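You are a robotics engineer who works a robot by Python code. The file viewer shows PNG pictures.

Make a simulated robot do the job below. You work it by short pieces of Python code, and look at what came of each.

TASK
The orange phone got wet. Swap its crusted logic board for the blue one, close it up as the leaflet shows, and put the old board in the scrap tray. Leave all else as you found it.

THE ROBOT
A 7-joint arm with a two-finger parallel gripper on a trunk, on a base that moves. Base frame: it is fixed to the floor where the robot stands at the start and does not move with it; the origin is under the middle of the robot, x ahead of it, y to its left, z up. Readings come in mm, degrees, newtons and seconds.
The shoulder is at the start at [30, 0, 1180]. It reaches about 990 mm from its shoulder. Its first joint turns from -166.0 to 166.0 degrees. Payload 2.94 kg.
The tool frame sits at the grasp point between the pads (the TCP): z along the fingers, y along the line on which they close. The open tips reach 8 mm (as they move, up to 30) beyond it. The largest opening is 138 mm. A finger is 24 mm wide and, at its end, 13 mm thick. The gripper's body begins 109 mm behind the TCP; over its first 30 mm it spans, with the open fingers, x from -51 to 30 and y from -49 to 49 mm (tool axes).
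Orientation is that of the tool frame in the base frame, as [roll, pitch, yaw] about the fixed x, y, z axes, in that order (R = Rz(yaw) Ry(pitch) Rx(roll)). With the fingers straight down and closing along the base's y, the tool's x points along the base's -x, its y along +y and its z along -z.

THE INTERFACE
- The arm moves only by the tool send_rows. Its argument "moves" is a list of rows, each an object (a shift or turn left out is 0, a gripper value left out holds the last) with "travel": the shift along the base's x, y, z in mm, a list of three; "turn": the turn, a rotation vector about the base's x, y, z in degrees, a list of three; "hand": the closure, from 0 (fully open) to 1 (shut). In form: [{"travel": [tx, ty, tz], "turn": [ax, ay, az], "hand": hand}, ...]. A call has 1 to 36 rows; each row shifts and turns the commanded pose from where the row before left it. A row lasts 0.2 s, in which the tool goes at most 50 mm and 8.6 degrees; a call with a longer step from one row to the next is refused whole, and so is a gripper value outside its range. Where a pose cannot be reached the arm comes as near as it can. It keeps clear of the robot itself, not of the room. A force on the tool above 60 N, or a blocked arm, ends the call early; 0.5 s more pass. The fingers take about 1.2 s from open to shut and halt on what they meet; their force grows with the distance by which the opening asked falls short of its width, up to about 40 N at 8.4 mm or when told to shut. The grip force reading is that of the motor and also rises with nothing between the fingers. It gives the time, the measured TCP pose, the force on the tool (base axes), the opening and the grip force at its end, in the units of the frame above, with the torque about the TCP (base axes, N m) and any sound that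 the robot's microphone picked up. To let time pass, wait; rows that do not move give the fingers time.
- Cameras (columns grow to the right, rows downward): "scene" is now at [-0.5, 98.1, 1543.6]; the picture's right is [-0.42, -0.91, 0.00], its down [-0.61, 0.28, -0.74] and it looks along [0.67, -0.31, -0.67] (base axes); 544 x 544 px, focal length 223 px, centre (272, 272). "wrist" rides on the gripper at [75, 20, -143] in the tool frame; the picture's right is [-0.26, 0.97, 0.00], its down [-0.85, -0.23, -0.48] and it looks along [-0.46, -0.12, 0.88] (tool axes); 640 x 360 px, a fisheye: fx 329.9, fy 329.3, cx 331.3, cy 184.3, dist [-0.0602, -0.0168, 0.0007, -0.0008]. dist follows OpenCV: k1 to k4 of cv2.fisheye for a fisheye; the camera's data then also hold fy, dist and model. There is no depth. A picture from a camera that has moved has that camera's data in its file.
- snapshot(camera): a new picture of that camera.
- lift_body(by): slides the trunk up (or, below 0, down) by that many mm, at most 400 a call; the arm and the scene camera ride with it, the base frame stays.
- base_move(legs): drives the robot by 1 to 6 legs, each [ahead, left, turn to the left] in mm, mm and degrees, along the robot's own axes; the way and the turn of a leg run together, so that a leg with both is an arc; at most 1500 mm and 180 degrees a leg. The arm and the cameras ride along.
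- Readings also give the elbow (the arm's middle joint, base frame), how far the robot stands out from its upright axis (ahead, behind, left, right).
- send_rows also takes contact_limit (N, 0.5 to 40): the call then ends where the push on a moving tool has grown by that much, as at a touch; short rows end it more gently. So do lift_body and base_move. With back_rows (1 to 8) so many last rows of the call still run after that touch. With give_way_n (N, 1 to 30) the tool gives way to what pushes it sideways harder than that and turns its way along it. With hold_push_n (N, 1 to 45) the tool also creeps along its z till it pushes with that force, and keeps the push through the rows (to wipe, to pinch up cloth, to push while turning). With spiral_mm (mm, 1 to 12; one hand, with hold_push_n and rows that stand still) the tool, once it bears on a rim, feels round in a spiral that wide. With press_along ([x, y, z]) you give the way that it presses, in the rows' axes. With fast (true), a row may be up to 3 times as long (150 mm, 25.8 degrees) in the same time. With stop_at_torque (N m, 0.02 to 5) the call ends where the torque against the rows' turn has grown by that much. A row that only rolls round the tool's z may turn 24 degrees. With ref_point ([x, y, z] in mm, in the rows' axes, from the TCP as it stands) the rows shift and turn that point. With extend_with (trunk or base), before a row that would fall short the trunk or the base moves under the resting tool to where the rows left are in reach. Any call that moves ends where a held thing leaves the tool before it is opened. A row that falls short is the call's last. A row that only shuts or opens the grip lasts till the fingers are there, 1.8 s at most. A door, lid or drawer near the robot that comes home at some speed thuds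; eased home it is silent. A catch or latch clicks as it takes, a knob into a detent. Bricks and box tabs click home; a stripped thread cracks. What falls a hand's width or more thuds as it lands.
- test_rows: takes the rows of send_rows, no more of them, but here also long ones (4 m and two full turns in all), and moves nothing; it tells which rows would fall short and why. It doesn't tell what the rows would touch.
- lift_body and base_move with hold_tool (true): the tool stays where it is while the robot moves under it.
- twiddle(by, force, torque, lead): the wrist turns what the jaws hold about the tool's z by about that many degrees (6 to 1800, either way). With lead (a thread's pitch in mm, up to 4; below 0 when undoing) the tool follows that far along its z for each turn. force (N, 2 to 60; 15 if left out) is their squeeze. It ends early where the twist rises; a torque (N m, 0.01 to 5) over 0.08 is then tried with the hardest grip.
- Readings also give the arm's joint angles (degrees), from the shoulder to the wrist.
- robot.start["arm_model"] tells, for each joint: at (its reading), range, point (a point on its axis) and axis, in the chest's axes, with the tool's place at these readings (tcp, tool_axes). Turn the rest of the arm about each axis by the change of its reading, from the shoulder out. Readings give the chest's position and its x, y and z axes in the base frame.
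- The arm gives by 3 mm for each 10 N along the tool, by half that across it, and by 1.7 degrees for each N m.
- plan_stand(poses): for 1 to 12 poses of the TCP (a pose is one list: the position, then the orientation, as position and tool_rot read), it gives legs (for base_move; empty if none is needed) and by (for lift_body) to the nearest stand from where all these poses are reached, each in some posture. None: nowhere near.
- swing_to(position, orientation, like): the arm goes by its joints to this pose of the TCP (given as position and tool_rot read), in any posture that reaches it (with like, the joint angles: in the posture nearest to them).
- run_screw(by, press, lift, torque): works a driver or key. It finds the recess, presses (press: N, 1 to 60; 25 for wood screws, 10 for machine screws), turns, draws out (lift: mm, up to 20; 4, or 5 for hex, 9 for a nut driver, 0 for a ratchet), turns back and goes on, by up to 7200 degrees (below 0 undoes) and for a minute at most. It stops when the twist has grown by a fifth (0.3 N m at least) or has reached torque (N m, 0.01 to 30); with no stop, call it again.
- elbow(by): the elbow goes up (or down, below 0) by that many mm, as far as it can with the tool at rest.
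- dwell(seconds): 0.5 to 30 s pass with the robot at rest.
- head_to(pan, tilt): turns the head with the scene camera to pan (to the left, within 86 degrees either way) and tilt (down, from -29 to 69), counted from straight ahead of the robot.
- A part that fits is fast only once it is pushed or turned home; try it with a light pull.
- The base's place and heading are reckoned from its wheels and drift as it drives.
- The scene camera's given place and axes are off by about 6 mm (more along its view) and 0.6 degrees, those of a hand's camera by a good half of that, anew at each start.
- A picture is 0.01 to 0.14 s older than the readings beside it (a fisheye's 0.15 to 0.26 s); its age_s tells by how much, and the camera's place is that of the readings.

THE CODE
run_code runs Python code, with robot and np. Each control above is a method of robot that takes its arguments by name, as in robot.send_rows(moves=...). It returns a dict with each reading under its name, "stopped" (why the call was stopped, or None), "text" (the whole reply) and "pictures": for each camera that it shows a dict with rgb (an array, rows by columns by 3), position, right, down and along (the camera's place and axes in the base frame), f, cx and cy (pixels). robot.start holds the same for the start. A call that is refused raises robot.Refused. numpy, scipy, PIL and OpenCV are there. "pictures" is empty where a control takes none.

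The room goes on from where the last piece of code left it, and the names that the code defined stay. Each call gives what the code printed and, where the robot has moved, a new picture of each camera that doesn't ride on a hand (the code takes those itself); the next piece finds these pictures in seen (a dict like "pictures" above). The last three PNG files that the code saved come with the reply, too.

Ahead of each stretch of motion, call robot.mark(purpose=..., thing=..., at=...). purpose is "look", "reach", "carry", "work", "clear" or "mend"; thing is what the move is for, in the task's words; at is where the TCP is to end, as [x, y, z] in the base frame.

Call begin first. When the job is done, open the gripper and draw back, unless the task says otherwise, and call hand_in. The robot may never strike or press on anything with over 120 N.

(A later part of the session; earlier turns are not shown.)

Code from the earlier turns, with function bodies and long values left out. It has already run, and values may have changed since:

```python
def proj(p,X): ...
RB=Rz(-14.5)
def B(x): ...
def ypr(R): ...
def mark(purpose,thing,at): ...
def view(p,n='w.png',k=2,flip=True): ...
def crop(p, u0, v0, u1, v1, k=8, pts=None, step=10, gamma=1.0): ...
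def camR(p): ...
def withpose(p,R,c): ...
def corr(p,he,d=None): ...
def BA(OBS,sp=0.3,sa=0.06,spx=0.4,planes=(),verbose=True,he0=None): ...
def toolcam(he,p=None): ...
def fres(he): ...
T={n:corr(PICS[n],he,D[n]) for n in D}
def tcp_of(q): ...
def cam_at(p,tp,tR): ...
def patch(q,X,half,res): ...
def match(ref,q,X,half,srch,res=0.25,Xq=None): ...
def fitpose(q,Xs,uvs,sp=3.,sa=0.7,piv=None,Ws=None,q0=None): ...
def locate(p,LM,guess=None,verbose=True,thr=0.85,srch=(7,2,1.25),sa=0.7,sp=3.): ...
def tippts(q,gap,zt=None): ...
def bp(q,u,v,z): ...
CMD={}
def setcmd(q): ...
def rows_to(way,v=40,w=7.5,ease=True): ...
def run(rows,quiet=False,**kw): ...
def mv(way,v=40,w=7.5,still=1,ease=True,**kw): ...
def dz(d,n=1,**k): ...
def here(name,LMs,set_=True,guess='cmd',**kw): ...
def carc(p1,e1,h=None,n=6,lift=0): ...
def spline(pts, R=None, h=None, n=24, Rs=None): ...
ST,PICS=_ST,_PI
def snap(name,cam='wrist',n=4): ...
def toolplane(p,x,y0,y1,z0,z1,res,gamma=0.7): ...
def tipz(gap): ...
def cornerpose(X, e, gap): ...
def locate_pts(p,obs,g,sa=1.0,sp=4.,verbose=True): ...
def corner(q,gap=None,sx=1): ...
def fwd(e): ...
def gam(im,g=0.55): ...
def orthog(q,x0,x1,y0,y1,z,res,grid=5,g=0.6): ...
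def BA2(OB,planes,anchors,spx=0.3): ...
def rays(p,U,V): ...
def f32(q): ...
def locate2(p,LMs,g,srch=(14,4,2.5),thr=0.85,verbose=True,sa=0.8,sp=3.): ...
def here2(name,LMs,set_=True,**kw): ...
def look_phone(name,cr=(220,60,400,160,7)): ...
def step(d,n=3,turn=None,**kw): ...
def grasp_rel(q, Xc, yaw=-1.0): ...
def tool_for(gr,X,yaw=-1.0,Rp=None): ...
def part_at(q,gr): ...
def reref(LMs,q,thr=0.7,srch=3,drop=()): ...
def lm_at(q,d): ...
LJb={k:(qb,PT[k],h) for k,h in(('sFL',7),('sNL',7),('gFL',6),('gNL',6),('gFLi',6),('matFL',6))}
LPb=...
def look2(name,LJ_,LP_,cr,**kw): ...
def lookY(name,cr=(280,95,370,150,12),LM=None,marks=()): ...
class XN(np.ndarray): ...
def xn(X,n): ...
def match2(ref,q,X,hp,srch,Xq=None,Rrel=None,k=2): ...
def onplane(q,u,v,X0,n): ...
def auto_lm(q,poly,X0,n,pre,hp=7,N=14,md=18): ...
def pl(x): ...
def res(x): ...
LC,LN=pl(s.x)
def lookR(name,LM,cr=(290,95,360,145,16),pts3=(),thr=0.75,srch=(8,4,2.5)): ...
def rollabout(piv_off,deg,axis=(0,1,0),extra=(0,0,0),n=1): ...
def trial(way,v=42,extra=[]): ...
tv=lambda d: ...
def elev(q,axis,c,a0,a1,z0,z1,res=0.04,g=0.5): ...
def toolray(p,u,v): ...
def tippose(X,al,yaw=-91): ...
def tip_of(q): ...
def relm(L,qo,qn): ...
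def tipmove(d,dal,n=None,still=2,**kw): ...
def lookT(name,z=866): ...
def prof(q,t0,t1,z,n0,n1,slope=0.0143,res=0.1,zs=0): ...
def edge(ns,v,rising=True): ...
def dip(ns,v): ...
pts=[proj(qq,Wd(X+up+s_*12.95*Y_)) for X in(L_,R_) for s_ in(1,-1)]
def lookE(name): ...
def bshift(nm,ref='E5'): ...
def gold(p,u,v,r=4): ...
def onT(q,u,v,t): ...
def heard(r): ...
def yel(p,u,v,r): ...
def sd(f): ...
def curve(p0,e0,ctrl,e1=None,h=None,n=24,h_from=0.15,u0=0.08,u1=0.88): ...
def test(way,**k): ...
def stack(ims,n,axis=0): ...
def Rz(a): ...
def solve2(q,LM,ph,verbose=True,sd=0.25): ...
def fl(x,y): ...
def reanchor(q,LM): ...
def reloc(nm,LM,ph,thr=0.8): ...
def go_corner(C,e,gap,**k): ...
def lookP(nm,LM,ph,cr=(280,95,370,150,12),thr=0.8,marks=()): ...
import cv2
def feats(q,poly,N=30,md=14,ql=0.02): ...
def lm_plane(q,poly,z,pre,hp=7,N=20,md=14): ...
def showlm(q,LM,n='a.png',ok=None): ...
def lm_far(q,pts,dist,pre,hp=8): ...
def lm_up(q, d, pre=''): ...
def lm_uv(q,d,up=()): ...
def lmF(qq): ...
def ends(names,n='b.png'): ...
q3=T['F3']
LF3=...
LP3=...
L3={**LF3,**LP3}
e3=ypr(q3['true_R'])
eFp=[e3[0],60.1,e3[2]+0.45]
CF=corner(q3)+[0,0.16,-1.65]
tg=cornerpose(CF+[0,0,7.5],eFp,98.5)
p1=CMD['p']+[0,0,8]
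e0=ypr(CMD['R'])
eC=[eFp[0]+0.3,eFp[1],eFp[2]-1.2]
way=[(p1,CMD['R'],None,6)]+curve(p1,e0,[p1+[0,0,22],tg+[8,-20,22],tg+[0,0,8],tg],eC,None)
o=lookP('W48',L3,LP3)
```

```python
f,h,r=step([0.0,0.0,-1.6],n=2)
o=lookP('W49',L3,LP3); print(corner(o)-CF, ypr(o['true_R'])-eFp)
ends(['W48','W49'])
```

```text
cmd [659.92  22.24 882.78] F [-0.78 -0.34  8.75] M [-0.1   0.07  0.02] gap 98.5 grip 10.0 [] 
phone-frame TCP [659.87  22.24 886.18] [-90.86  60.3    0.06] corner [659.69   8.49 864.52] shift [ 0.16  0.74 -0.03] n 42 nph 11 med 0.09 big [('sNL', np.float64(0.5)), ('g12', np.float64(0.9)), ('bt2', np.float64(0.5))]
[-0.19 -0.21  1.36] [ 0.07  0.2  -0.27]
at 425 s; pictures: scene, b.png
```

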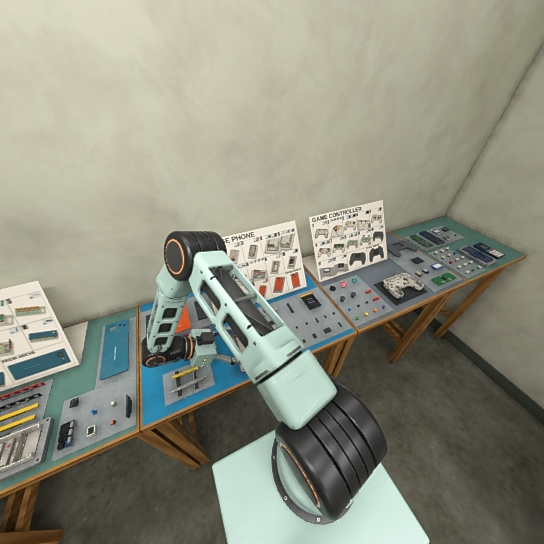

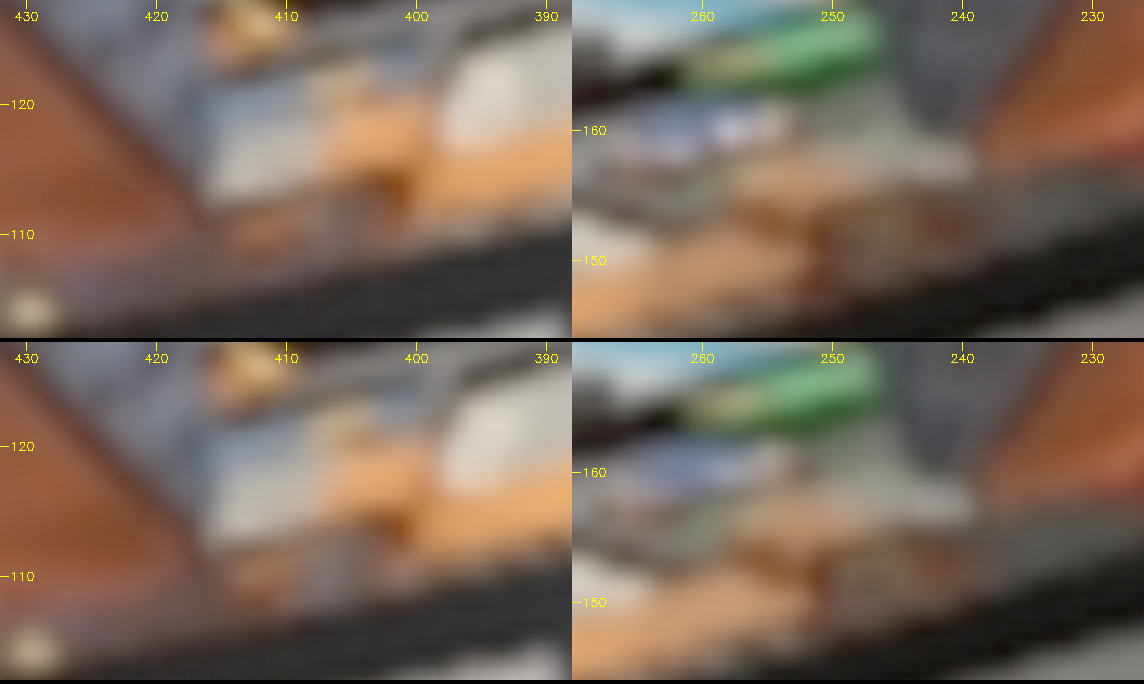

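```python
f,h,r=step([0.0,0.0,-2.2],n=3)
o=lookP('W50',L3,LP3); print(corner(o)-CF, ypr(o['true_R'])-eFp)
ends(['W49','W50'])
```

```text
cmd [659.92  22.24 880.58] F [-1.21  2.19 14.73] M [-0.14  0.12  0.01] gap 98.5 grip 10.6 [] 
phone-frame TCP [659.93  22.27 885.98] [-90.9   60.49   0.03] corner [659.72   8.45 864.37] shift [0.15 0.81 0.04] n 42 nph 11 med 0.1 big [('sNL', np.float64(0.9)), ('gFL', np.float64(0.5)), ('matFL', np.float64(0.5)), ('g12', np.float64(1.1)), ('bt1', np.float64(0.6)), ('bt2', np.float64(0.6))]
[-0.15 -0.25  1.2 ] [ 0.03  0.39 -0.3 ]
at 426 s; pictures: scene, b.png
```

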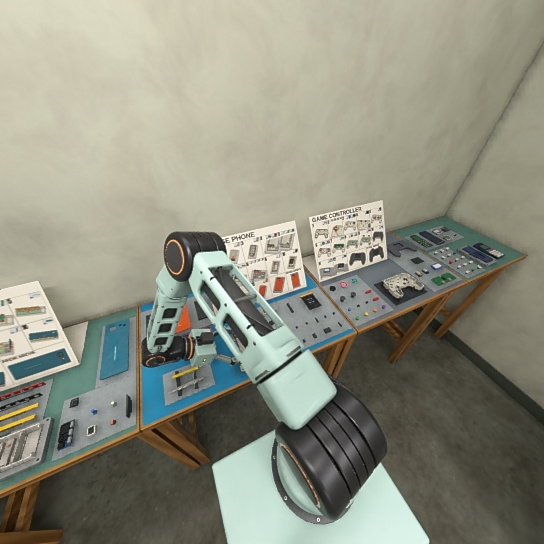

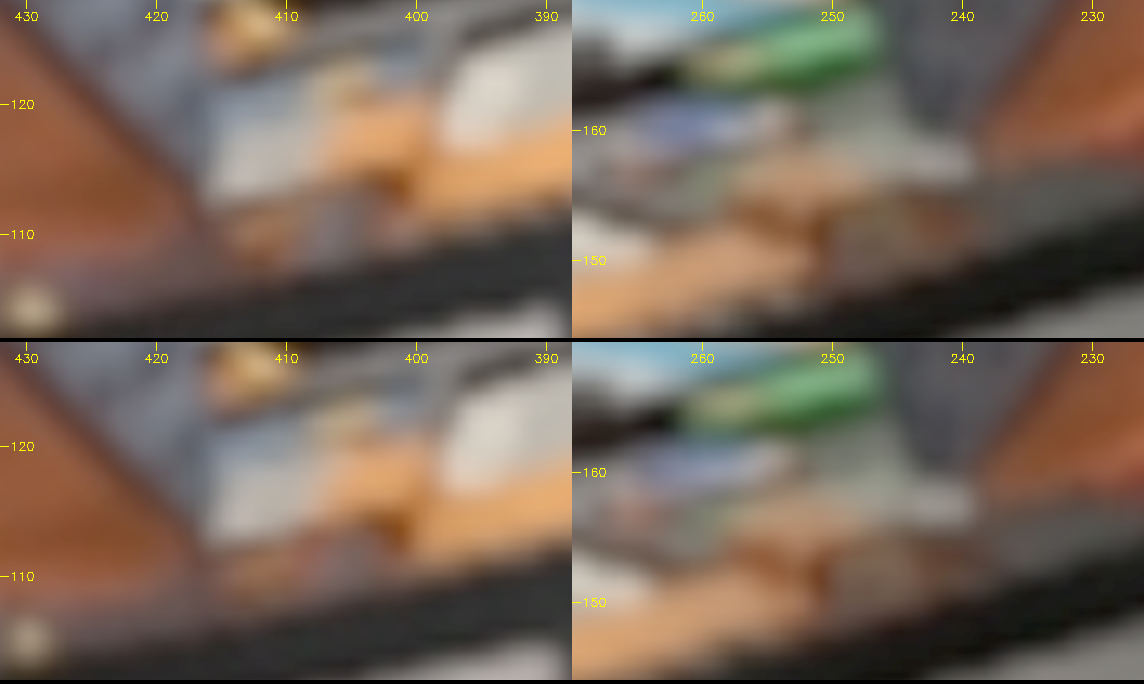

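```python
o=T['W50p']
Rr=o['true_R']
for (u,v),s in [((417,110.6),1),((240.5,158.2),-1)]:
    X0=o['true_p']+Rr@np.array([0,s*49.25,0]); X=onplane(o,u,v,X0,Rr[:,1]); print(X, Rr.T@(X-o['true_p']))
def el(q,a0,a1,t): return elev(q,'t',t,a0,a1,859,870,res=0.04)[0]
x=elev(o,'t',14.8,722,692,859,870); print([type(i) for i in x])
sd(elev)
```

```text
[709.07  14.7  865.33] [14.62 49.25 16.11]
[610.52  11.92 866.11] [ 11.81 -49.25  19.45]
[<class 'numpy.ndarray'>, <class 'numpy.ndarray'>, <class 'numpy.ndarray'>, <class 'numpy.ndarray'>]
## elev np arange + NULL|self a0, a1 res np sign + NULL|self a1, a0 (-) CALL (*) CALL =>a; np arange + NULL|self z1, z0 res unary_ne CALL =>z; np meshgrid + NULL|self a, z CALL unpack_s =>A, Z; axis 't' compare_:bool(==) pop_jump:to L1 np stack + NULL|self A np full_like + NULL|self A, c CALL Z build_li -1 CALL jump_for:to L2 np stack + NULL|self np full_like + NULL|self A, c CALL A, Z build_li -1 CALL =>P; proj + NULL q, P RB T (@) CALL astype + NULL|self np float32 CALL =>uv; cv2 remap + NULL|self q 'rgb' [] uv (Ellipsis, 0) [] uv (Ellipsis, 1) [] cv2 INTER_CUBIC CALL =>im, im; copy + NULL|self CALL =>raw; 255 im 255.0 (/) g (**) (*) astype + NULL|self np uint8 CALL copy + NULL|self CALL =>im; range + NULL int + NULL np ceil + NULL|self z0 CALL CALL int + NULL z1 CALL 1 (+) CALL get_iter for_iter:to L6 =>zz; int + NULL z1 zz (-) res (/) CALL =>r_; cv2 line + NULL|self im 0 r_ build_tu 10 r_ build_tu (255, 255, 0) 1 CALL cv2 putText + NULL|self im str + NULL zz CALL 12 r_ 4 (+) build_tu 0 0.4 (255, 255, 0) 1 CALL range + NULL int + NULL min + NULL a0, a1 CALL 5 (/) 1 (+) CALL 5 (*) int + NULL max + NULL a0, a1 CALL CALL 5 CALL get_iter for_iter:to L5 =>aa; cv2 drawMarker + NULL|self im int + NULL abs + NULL aa a0 (-) CALL res (/) CALL r_ build_tu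 (255, 255, 0) cv2 MARKER_CROSS 3 1 CALL jump_bac:to L4 end_for jump_bac:to L3 end_for range + NULL int + NULL min + NULL a0, a1 CALL 5 (/) 1 (+) CALL 5 (*) int + NULL max + NULL a0, a1 CALL CALL 5 CALL get_iter for_iter:to L8 =>aa; cv2 putText + NULL|self im str + NULL aa CALL int + NULL abs + NULL aa a0 (-) CALL res (/) CALL 12 (-) 12 build_tu 0 0.4 (255, 255, 0) 1 CALL jump_bac:to L7 end_for im raw a, z build_tu return_v
at 426 s; pictures: none, as the robot has not moved
```

```python
def el(q,a0,a1,t): return elev(q,'t',t,a0,a1,860,870,res=0.045)[0]
names=['B2','B3p','F2p','F3p']
now=reloc('W50',{**LJb,**LPb},LPb,thr=0.75)
ims=[np.concatenate([el(q,718,694,14.8),el(q,626,602,16.3)],1) for q in [T[n] for n in names]+[now]]
stack(ims,'a.png')
```

```text
phone-frame TCP [660.82  21.82 885.94] [-91.05  60.56   0.02] corner [660.58   7.97 864.35] shift [-0.73  1.14  0.15] n 14 nph 3 med 0.46 big [('sNL', np.float64(1.3)), ('gFL', np.float64(1.1)), ('jcN', np.float64(0.7))]
at 426 s; pictures: a.png
```

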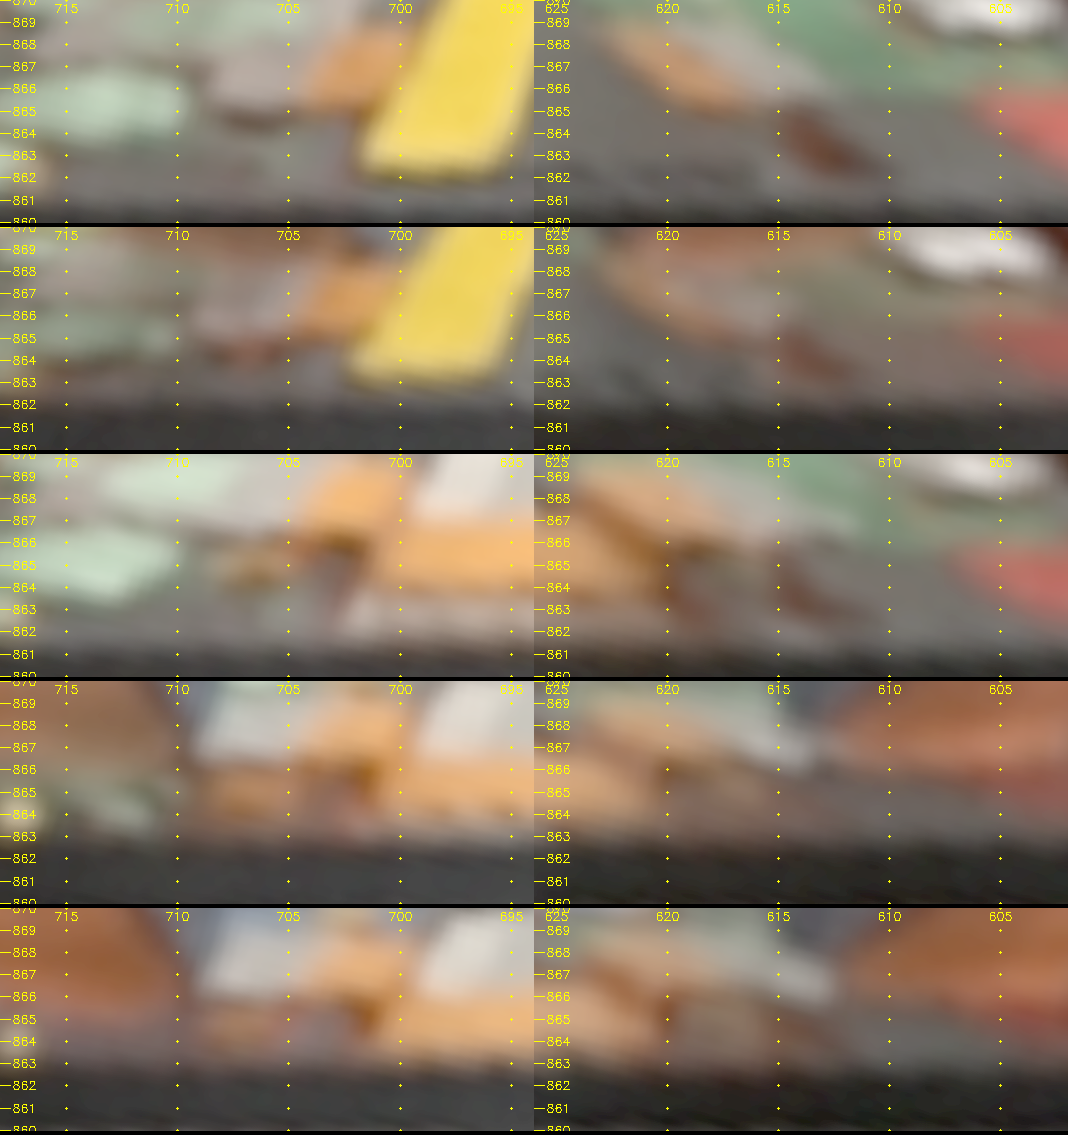

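```python
f,h,r=step([0.0,0.0,5.6],n=3)
o=lookP('W51',L3,LP3); print(corner(o)-CF, ypr(o['true_R'])-eFp)
f,h,r=step([0.0,-0.8,0.0],n=2,turn=[0,0,0.3])
o=lookP('W52',L3,LP3); print(corner(o)-CF, ypr(o['true_R'])-eFp)
ends(['W51','W52'])
```

```text
cmd [659.92  22.24 886.18] F [0.57 0.8  1.13] M [-0.03  0.02 -0.02] gap 98.5 grip 10.5 [] 
phone-frame TCP [659.92  22.05 886.61] [-90.87  59.99   0.04] corner [659.72   8.42 864.88] shift [0.31 0.1  0.01] n 42 nph 11 med 0.07 big [('g12', np.float64(0.6)), ('bt2', np.float64(0.7))]
[-0.15 -0.28  1.71] [ 0.05 -0.11 -0.3 ]
cmd [659.92  21.44 886.18] F [1.19 0.57 0.92] M [0.01 0.02 0.01] gap 98.5 grip 10.4 [] 
phone-frame TCP [659.98  21.76 886.63] [-90.89  59.96   0.05] corner [659.79   8.14 864.89] shift [-0.    0.05  0.01] n 42 nph 11 med 0.06 big []
[-0.09 -0.56  1.72] [ 0.04 -0.14 -0.28]
at 428 s; pictures: scene, b.png
```

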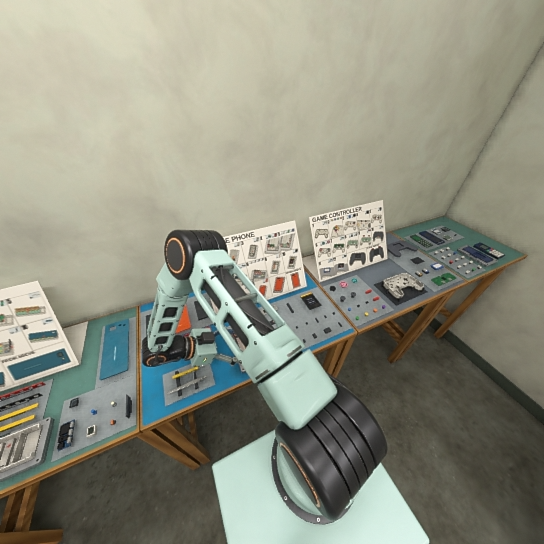

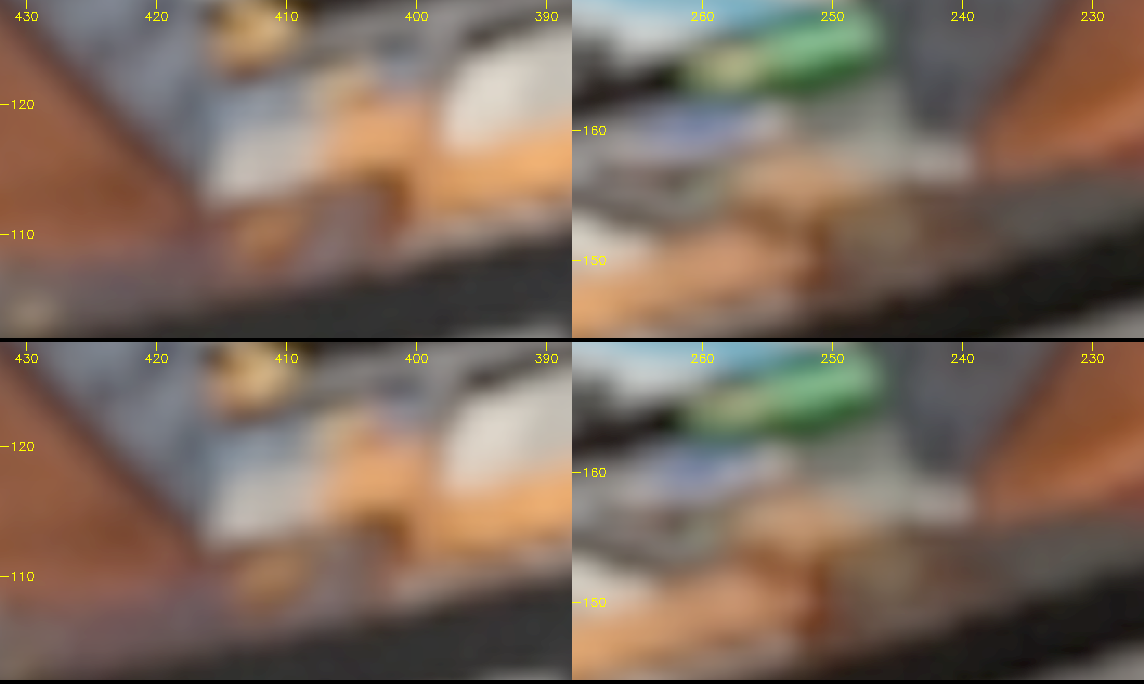

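```python
r=run([tv([0,0,1.2]),dict(tv([-0.1,-0.2,0]),turn=[0,0,0.1]),{},{}],quiet=True); print(ST['f'],heard(r))
o=lookP('W53',L3,LP3); print(corner(o)-CF, ypr(o['true_R'])-eFp)
```

```text
[ 0.11  1.17 -0.7 ] []
phone-frame TCP [659.5   21.2  887.94] [-90.33  59.94  -0.  ] corner [659.42   7.59 866.2 ] shift [-0.11 -0.04  0.  ] n 41 nph 11 med 0.1 big [('sNL', np.float64(0.5)), ('bt2', np.float64(1.1)), ('vib', np.float64(1.4))]
[-0.46 -1.12  3.03] [ 0.6  -0.16 -0.34]
at 429 s; pictures: scene, b.png
```

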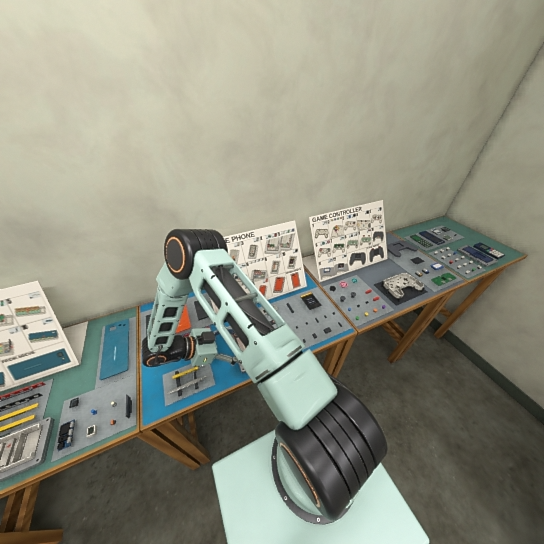

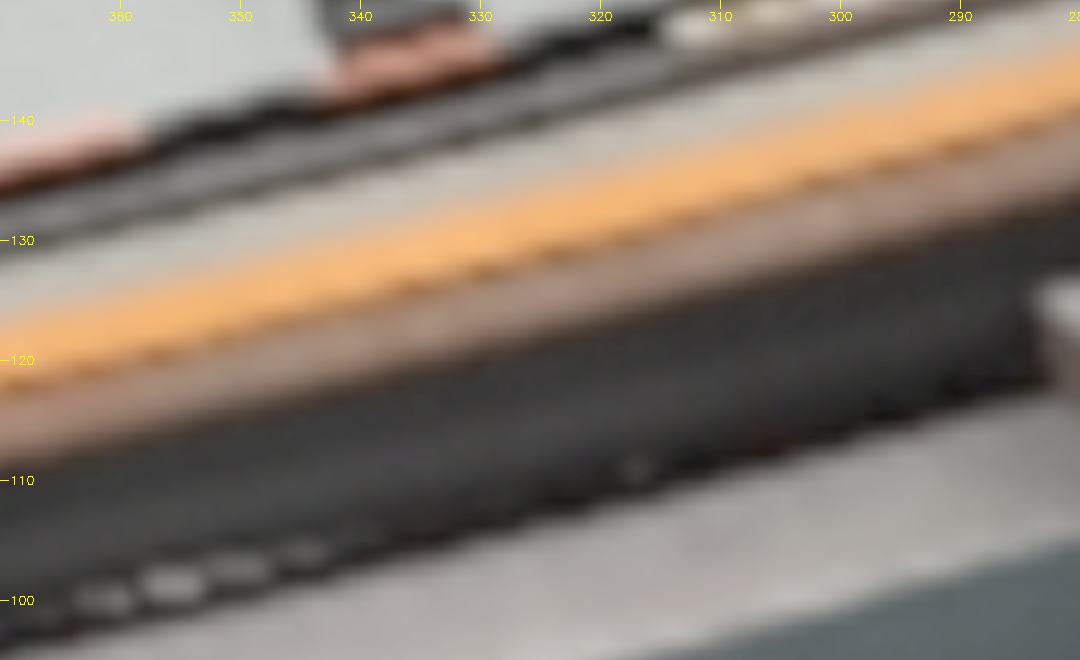

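```python
f,h,r=step([0.1,0.2,-3.2],n=4)
o=lookP('W54',L3,LP3); print(corner(o)-CF, ypr(o['true_R'])-eFp)
ends(['W51','W54'])
```

```text
cmd [659.92  21.44 884.18] F [-0.11  0.18  4.97] M [-0.05  0.09  0.01] gap 98.5 grip 10.2 [] 
phone-frame TCP [660.36  21.43 886.39] [-90.3   60.15   0.06] corner [660.3    7.74 864.69] shift [ 0.01  0.04 -0.09] n 41 nph 11 med 0.07 big [('bt1', np.float64(0.6)), ('bt2', np.float64(0.5))]
[ 0.43 -0.96  1.52] [ 0.62  0.05 -0.28]
at 430 s; pictures: scene, b.png
```

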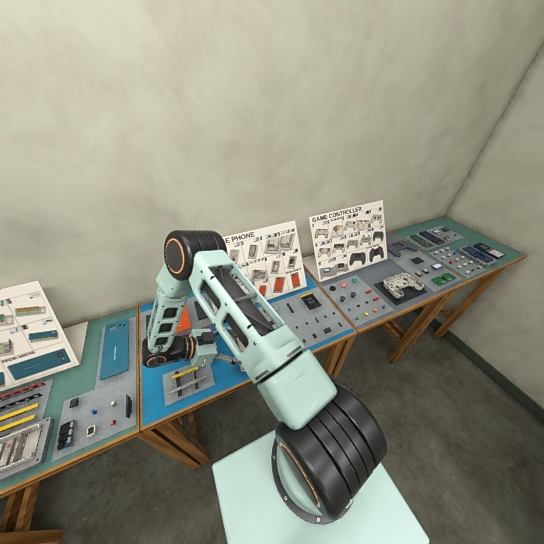

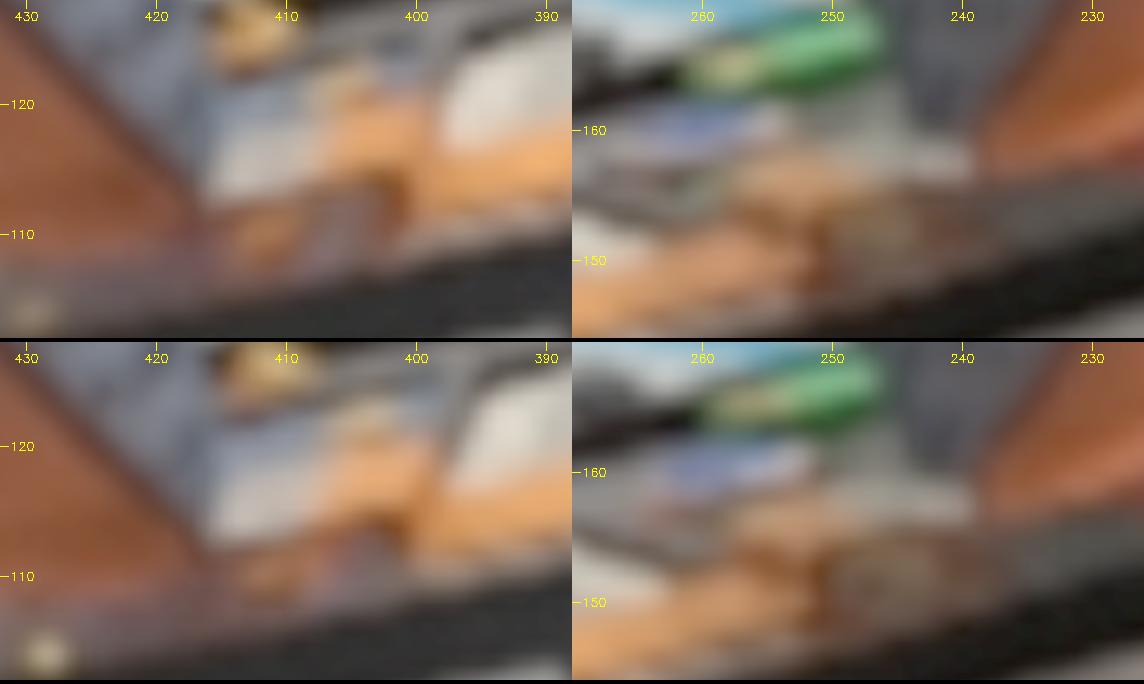

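```python
def samp(q,P):
    uv=proj(q,P@RB.T).astype(np.float32)
    return cv2.remap(q['rgb'].astype(np.float32),uv[...,0],uv[...,1],cv2.INTER_CUBIC)
def orng(im): return (im[...,0]-im[...,2])/(im.sum(-1)/3+20)
import matplotlib; matplotlib.use('Agg')
import matplotlib.pyplot as plt
def prof_t(q,n0,n1,z,t0=-8,t1=28):
    t=np.arange(t0,t1,0.1); n=np.linspace(n0,n1,9); Tt,N=np.meshgrid(t,n)
    im=samp(q,np.stack([N,Tt,np.full_like(N,z)],-1)); return t,im.mean(0)
# phone-frame poses tied to B1 (steep) and B2 (low)
qB1=T['B1p']
pts={'ycam':(737,23.2,868.6),'bcam':(736.8,10.7,868.6),'rcam':(736.65,0.26,868.6),'ear':(738,-26,866),'pinL':(713.3,30.6,865),'pinR':(712.1,-32.7,865),'cr1':(718.5,21.5,864),'cr2':(715,11.3,864),'sim':(721.5,-20,864.6),'vib':(611,-19,865.3),'usb':(598,0,866),'red':(602,24,866),'pcb':(610,-4,863.5),'spk':(600,-29,866),'s1':(640,-32,866),'s2':(626,-32,866),'bt':(659,-37,867.3)}
LB1={k:(qB1,np.array(v),7) for k,v in pts.items()}
qF1=locate2(dict(PICS['F1']),LB1,T['F1p'],thr=0.8,srch=(5,2.5))
qB2=T['B2']; LB2={k:(qB2,np.array(v),5) for k,v in pts.items() if k in('ycam','bcam','rcam','ear','cr1','vib','usb','red','spk','s1','s2','bt')}
LB2.update({k:v for k,v in LPb.items() if k in('fr','fn')})
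qF2=locate2(dict(PICS['F2']),LB2,T['F2p'],thr=0.8,srch=(5,2.5))
fig,ax=plt.subplots(2,2,figsize=(13,8))
for j,(n0,n1) in enumerate([(702,704),(616.3,618.3)]):
    for i,prs in enumerate([[('B1',qB1),('F1',qF1)],[('B2',qB2),('F2',qF2)]]):
        for nm,qq in prs:
            t,p=prof_t(qq,n0,n1,865.4,-15,28); ax[i,j].plot(t,orng(p),label=nm)
        ax[i,j].legend(); ax[i,j].grid(); ax[i,j].set_title(['far','near'][j]); ax[i,j].set_xticks(range(-14,28,2))
plt.tight_layout(); plt.savefig('a.png',dpi=90)
print(B(qF1['position']),B(qF2['position']))
```

```text
Traceback (most recent call last):
  File "code289", line 5, in <module>
    import matplotlib; matplotlib.use('Agg')
    ^^^^^^^^^^^^^^^^^
ModuleNotFoundError: No module named 'matplotlib'
at 430 s; pictures: none, as the robot has not moved
```

```python
def plot(curves,w=640,h=300,yl=None,title=''):
    im=np.full((h,w,3),255,np.uint8); x0=min(c[0].min() for c in curves); x1=max(c[0].max() for c in curves)
    y0,y1=yl or (min(c[1].min() for c in curves),max(c[1].max() for c in curves))
    X=lambda x:((x-x0)/(x1-x0)*(w-1)); Y=lambda y:((y1-y)/(y1-y0)*(h-21))
    for g in range(int(np.ceil(x0)),int(x1)+1):
        cv2.line(im,(int(X(g)),0),(int(X(g)),h-20),(225,225,225) if g%5 else (170,170,170),1)
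        if g%5==0: cv2.putText(im,str(g),(int(X(g))-10,h-5),0,0.4,(0,0,0),1)
    cols=[(220,0,0),(0,0,220),(0,160,0),(200,120,0),(160,0,160),(0,160,160),(0,0,0)]
    for i,c in enumerate(curves):
        cv2.polylines(im,[np.stack([X(c[0]),Y(c[1])],1).round().astype(np.int32)],False,cols[i],1,cv2.LINE_AA); cv2.putText(im,c[2],(5,28+14*i),0,0.45,cols[i],1)
    cv2.putText(im,title,(5,12),0,0.45,(0,0,0),1); return im
qB1=T['B1p']
pts={'ycam':(737,23.2,868.6),'bcam':(736.8,10.7,868.6),'rcam':(736.65,0.26,868.6),'ear':(738,-26,866),'pinL':(713.3,30.6,865),'pinR':(712.1,-32.7,865),'cr1':(718.5,21.5,864),'cr2':(716,11.3,864),'sim':(721.5,-20,864.6),'vib':(611,-19,865.3),'usb':(598,0,866),'red':(602,24,866),'pcb':(608,-5,863.5),'spk':(600,-29,866),'s1':(640,-32,866),'s2':(626,-32,866),'bt':(659,-37,867.3)}
LB1={k:(qB1,np.array(v,float),7) for k,v in pts.items()}
qF1=locate2(dict(PICS['F1']),LB1,T['F1p'],thr=0.8,srch=(5,2.5))
qB2=T['B2']; LB2={k:(qB2,np.array(v,float),5) for k,v in pts.items() if k in('ycam','bcam','rcam','ear','cr1','vib','usb','red','spk','s1','s2','bt')}
LB2.update({k:v for k,v in LPb.items() if k in('fr','fn')})
qF2=locate2(dict(PICS['F2']),LB2,T['F2p'],thr=0.8,srch=(5,2.5))
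rows=[]
for prs in [[('B1',qB1),('F1',qF1)],[('B2',qB2),('F2',qF2)]]:
    rr=[]
    for j,(n0,n1) in enumerate([(702,704),(616.3,618.3)]):
        cs=[]
        for nm,qq in prs:
            t,p=prof_t(qq,n0,n1,865.4,-15,28); cs.append((t,orng(p),nm))
        rr.append(plot(cs,title=['far','near'][j]))
    rows.append(np.concatenate(rr,1))
stack(rows,'a.png')
print(B(qF1['position']),B(qF2['position']))
```

```text
true [680.1  -20.04 892.92] [-90.72  24.99  -0.2 ] corner [680.16 -12.61 880.46] | -read [1.56 0.83 0.72] | n 16 med 0.14 bad [] sd [0.09 0.14 0.16]
true [660.25  18.5  893.28] [-91.6   59.7   -0.25] corner [659.81   6.21 872.19] | -read [ 1.17 -0.32  0.08] | n 13 med 0.19 bad [] sd [0.25 0.27 0.07]
Traceback (most recent call last):
  File "code290", line 25, in <module>
    t,p=prof_t(qq,n0,n1,865.4,-15,28); cs.append((t,orng(p),nm))
        ^^^^^^
NameError: name 'prof_t' is not defined
at 430 s; pictures: none, as the robot has not moved
```

```python
def prof_t(q,n0,n1,z,t0=-8,t1=28):
    t=np.arange(t0,t1,0.1); n=np.linspace(n0,n1,9); Tt,N=np.meshgrid(t,n)
    im=samp(q,np.stack([N,Tt,np.full_like(N,z)],-1)); return t,im.mean(0)
rows=[]
for prs in [[('B1',qB1),('F1',qF1)],[('B2',qB2),('F2',qF2)]]:
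    rr=[]
    for j,(n0,n1) in enumerate([(702,704),(616.3,618.3)]):
        cs=[]
        for nm,qq in prs:
            t,p=prof_t(qq,n0,n1,865.4,-15,28); cs.append((t,orng(p),nm))
        rr.append(plot(cs,title=['far','near'][j]))
    rows.append(np.concatenate(rr,1))
stack(rows,'a.png')
print(B(qF1['position']),B(qF2['position']))
stack([np.concatenate([orthog(qq,a,a+22,-8,24,865.4,0.06) for qq in (qB1,qF1)],1) for a in (694,603)],'b.png')
```

```text
[698.68 101.45 995.16] [681.83 176.22 908.01]
at 430 s; pictures: a.png, b.png
```

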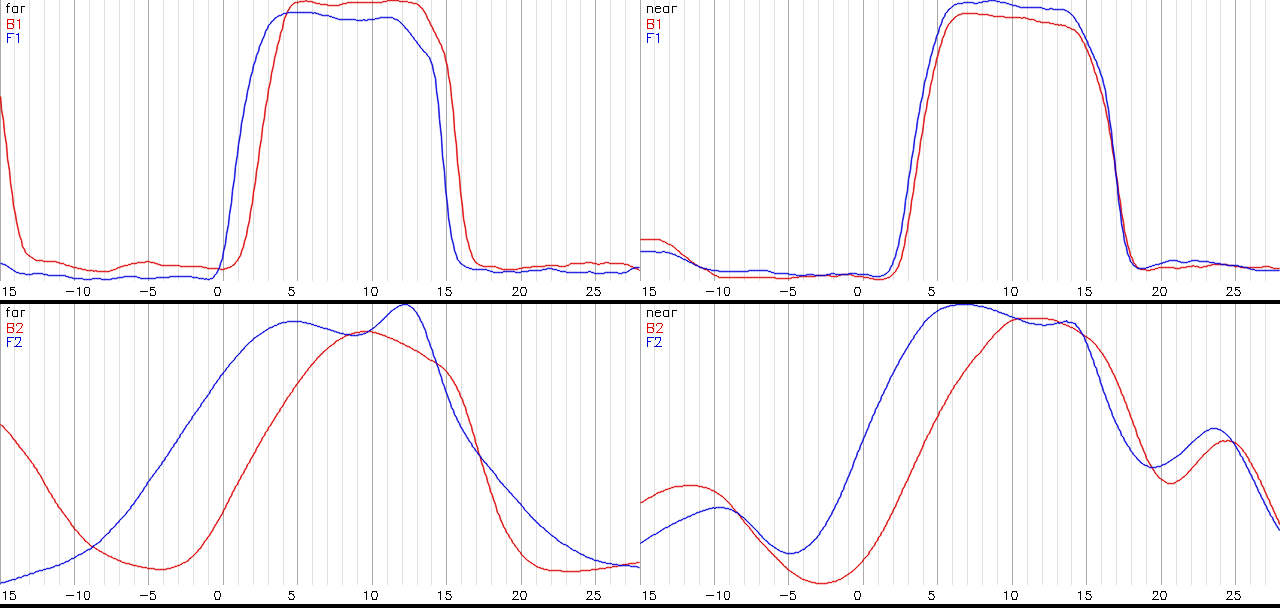

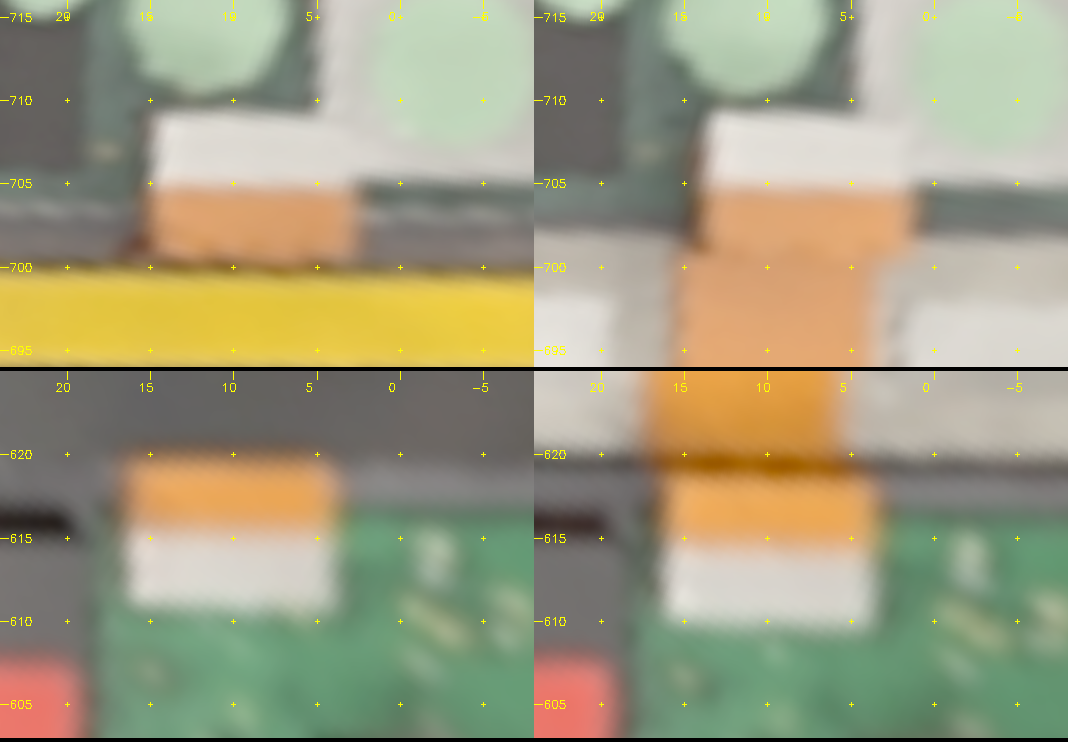

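```python
def prof_n(q,n0,n1,z,t0,t1):
    n=np.arange(n0,n1,0.05); t=np.linspace(t0,t1,9); N,Tt=np.meshgrid(n,t)
    im=samp(q,np.stack([N,Tt,np.full_like(N,z)],-1)); return n,im.mean(0)
def half(n,y):
    lo=np.percentile(y,8); hi=np.percentile(y,92); m=(lo+hi)/2; i=np.where(np.diff(np.sign(y-m))!=0)[0]
    return np.round(n[i],2)
# common phone marks, all anchored on F2 (no battery, flex loose) in the B2 frame
LF2={**reanchor(qF2,{k:v for k,v in LB2.items() if k not in('cr1','usb','red')})}
res={}
for nm,z in [('B2',865.4),('F2',866.55),('F3',866.7),('W47',866.9),('W51',866.7),('W54',866.5)]:
    g=qB2 if nm=='B2' else (qF2 if nm=='F2' else None)
    if g is None:
        g0=T[nm+'p'] if nm!='F3' else T['F3']
        g0=dict(cam_at(PICS[nm],g0['true_p']+[0.7,-0.3,0],g0['true_R']))
        g=locate2(dict(PICS[nm]),LF2,g0,thr=0.75,srch=(4,2.5),sa=0.2)
    res[nm]=g
    n1,p1=prof_n(g,702,707,z,6,12); n2,p2=prof_n(g,613,618,z,7.5,13)
    print(nm,half(n1,orng(p1)),half(n2,orng(p2)))
```

```text
B2 [704.55] [615.5]
F2 [704.9] [615.85]
true [660.79  21.77 886.74] [-90.99  59.89  -0.28] corner [660.45   8.16 864.98] | -read [ 0.64  0.3  -0.06] | n 9 med 0.18 bad [] sd [0.21 0.36 0.08]
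F3 [704.55] [615.7]
true [660.49  21.91 886.93] [-91.08  59.92   0.11] corner [660.28   8.31 865.18] | -read [ 1.49 -0.4  -0.97] | n 9 med 0.21 bad [] sd [0.23 0.35 0.08]
W47 [704.55] [615.3]
true [660.54  21.62 886.78] [-90.95  59.95  -0.12] corner [660.27   8.01 865.04] | -read [0.68 0.22 0.08] | n 9 med 0.25 bad [] sd [0.23 0.36 0.08]
W51 [704.5] [615.25]
true [661.02  21.04 886.58] [-90.37  60.05  -0.09] corner [660.89   7.38 864.87] | -read [0.51 1.33 0.88] | n 9 med 0.24 bad [] sd [0.22 0.33 0.08]
W54 [705.1] [615.9]
at 430 s; pictures: none, as the robot has not moved
```

```python
r=run([tv([0,0,1.7]),tv([0,0,1.4]),dict(tv([-0.35,0.9,0]),turn=[0,0,-0.03]),{},{}],quiet=True); print(ST['f'],heard(r))
o=lookP('W55',L3,LP3); print(corner(o)-CF, ypr(o['true_R'])-eFp)
```

```text
[-0.29 -0.49  0.  ] []
phone-frame TCP [660.36  21.64 887.82] [-90.34  59.95   0.04] corner [660.3    8.02 866.08] shift [-0.    0.01 -0.01] n 40 nph 10 med 0.09 big [('bt2', np.float64(0.8)), ('sim2', np.float64(0.5)), ('vib', np.float64(0.6))]
[ 0.42 -0.68  2.91] [ 0.59 -0.15 -0.29]
at 431 s; pictures: scene, b.png
```

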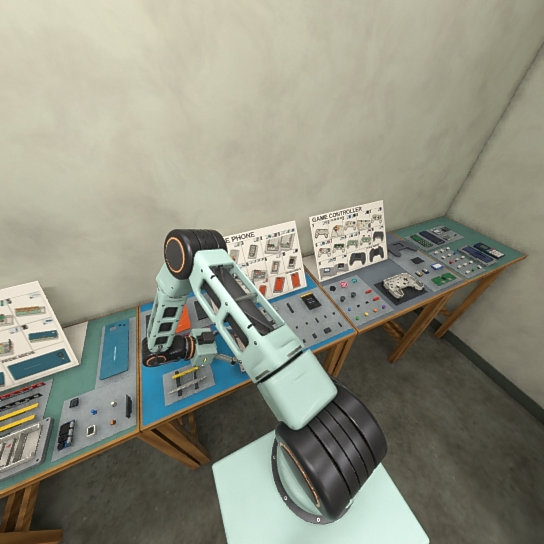

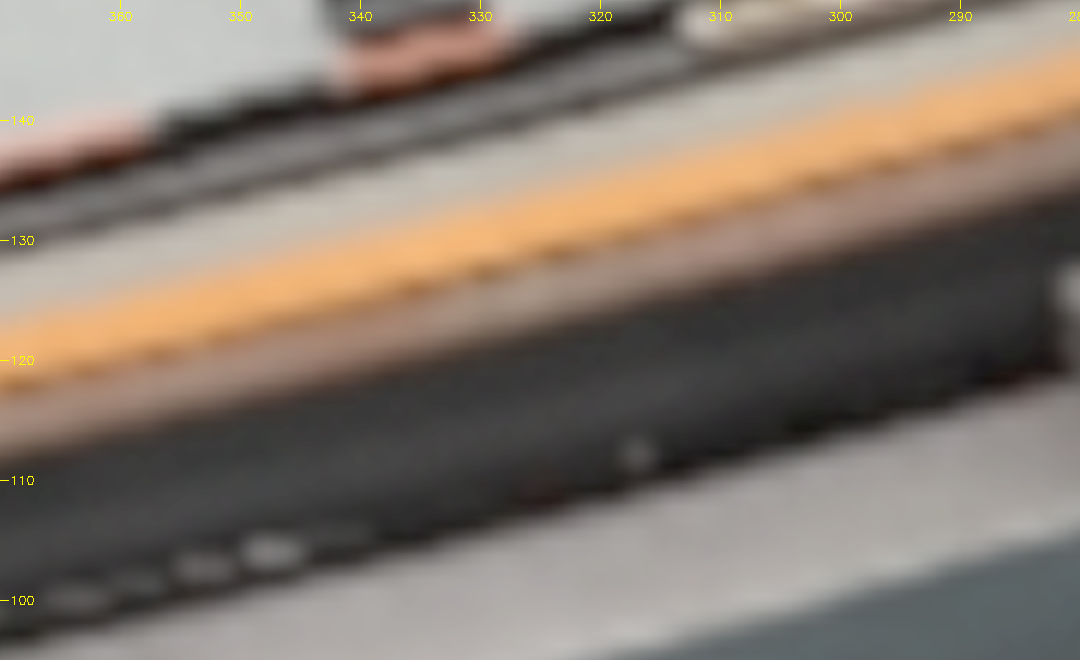

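```python
r=run([tv([-0.15,0.45,0]),{},{}],quiet=True); print(ST['f'],heard(r))
o=lookP('W56',L3,LP3); print(corner(o)-CF, ypr(o['true_R'])-eFp)
```

```text
[-0.19 -0.05  0.1 ] []
phone-frame TCP [659.99  23.01 888.05] [-90.46  59.96   0.09] corner [659.92   9.39 866.31] shift [-0.03  0.03  0.07] n 40 nph 10 med 0.08 big [('sNL', np.float64(0.7)), ('bt2', np.float64(1.0)), ('sim2', np.float64(0.6)), ('vib', np.float64(0.5))]
[0.04 0.69 3.14] [ 0.46 -0.14 -0.25]
at 432 s; pictures: scene, b.png
```

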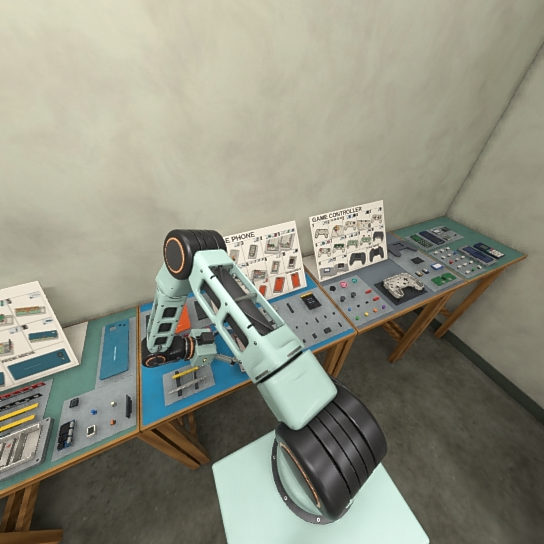

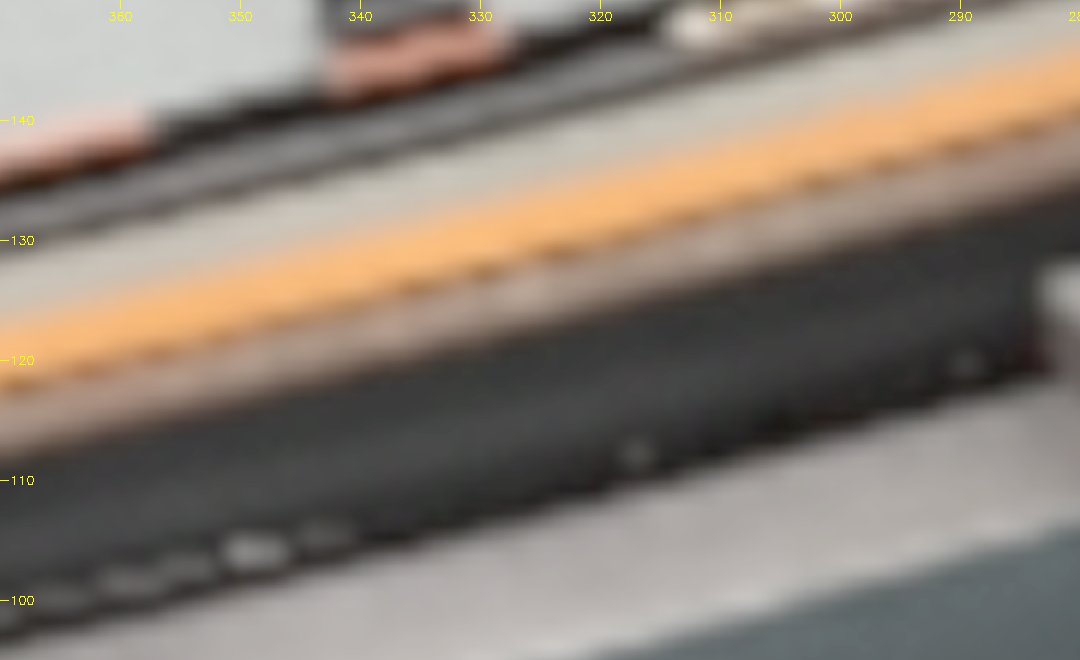

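```python
f,h,r=step([-0.05,-0.2,-3.2],n=4)
o=lookP('W57',L3,LP3); print(corner(o)-CF, ypr(o['true_R'])-eFp)
ends(['W51','W57'])
```

```text
cmd [659.37  22.59 884.08] F [-0.18  0.4   5.13] M [-0.01  0.05  0.01] gap 98.5 grip 10.2 [] 
phone-frame TCP [660.01  22.69 886.35] [-90.45  60.19   0.04] corner [659.92   8.98 864.67] shift [-0.05  0.25  0.03] n 41 nph 11 med 0.08 big [('sNL', np.float64(0.9)), ('matFL', np.float64(0.6)), ('bt2', np.float64(0.7))]
[0.04 0.28 1.5 ] [ 0.48  0.09 -0.29]
at 433 s; pictures: scene, b.png
```

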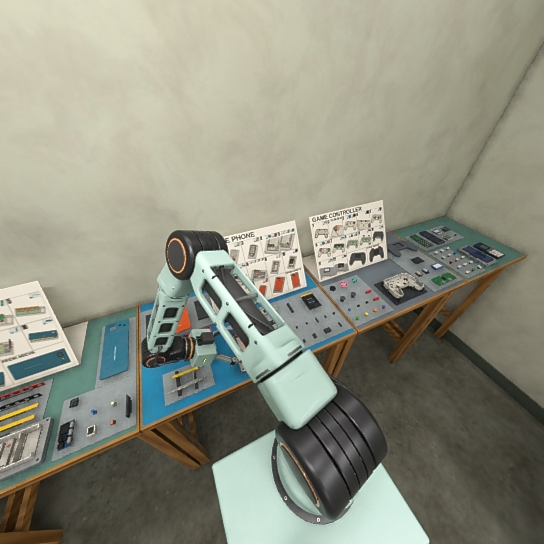

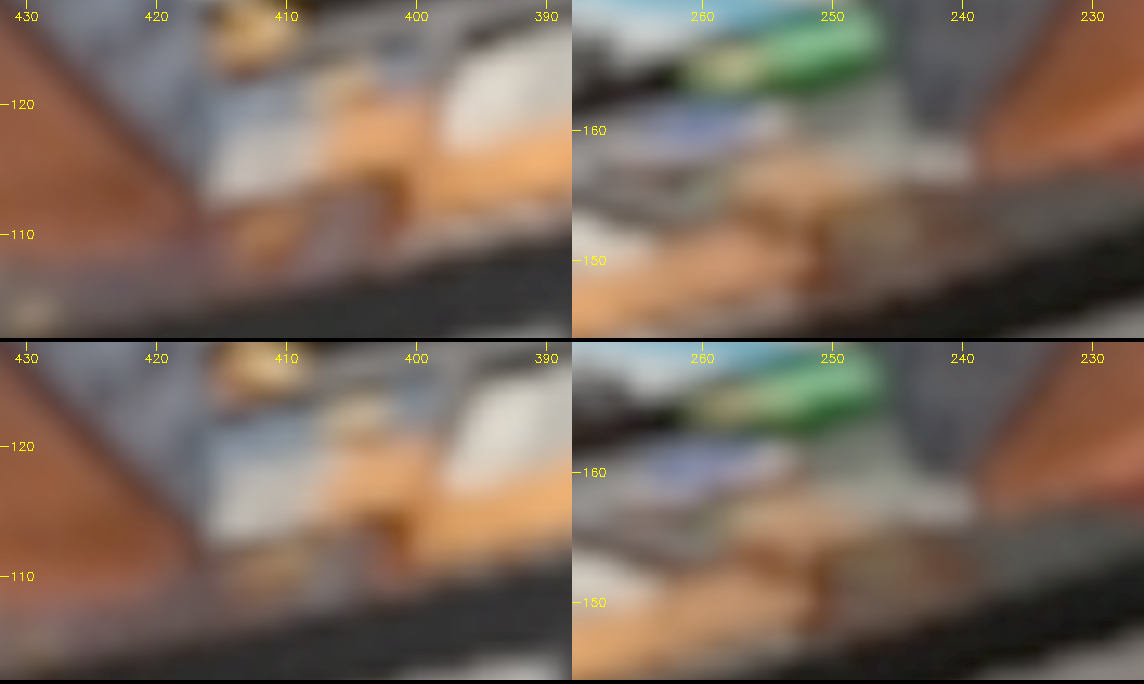

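```python
for d in (2.0,2.0,2.0):
    f,h,r=step([0,0,-d],n=2)
    if h or r['stopped']: break
o=lookP('W58',L3,LP3); print(corner(o)-CF, ypr(o['true_R'])-eFp)
ends(['W57','W58'])
```

```text
cmd [659.37  22.59 882.08] F [ 0.23  0.08 10.83] M [-0.14  0.11 -0.01] gap 98.5 grip 10.4 [] 
cmd [659.37  22.59 880.08] F [-0.35  0.34 16.23] M [-0.21  0.09 -0.01] gap 98.5 grip 10.5 [] 
cmd [659.37  22.59 878.08] F [ 1.41 -0.67 19.17] M [-0.29  0.11  0.  ] gap 98.5 grip 11.1 [] 
phone-frame TCP [660.07  22.89 885.8 ] [-90.47  60.91   0.13] corner [660.     8.92 864.28] shift [-0.16  0.4  -0.03] n 41 nph 11 med 0.09 big [('sNL', np.float64(1.5)), ('matFL', np.float64(0.7)), ('bt1', np.float64(0.9)), ('sim1', np.float64(0.5)), ('vib', np.float64(0.5))]
[0.13 0.21 1.12] [ 0.46  0.81 -0.2 ]
at 436 s; pictures: scene, b.png
```

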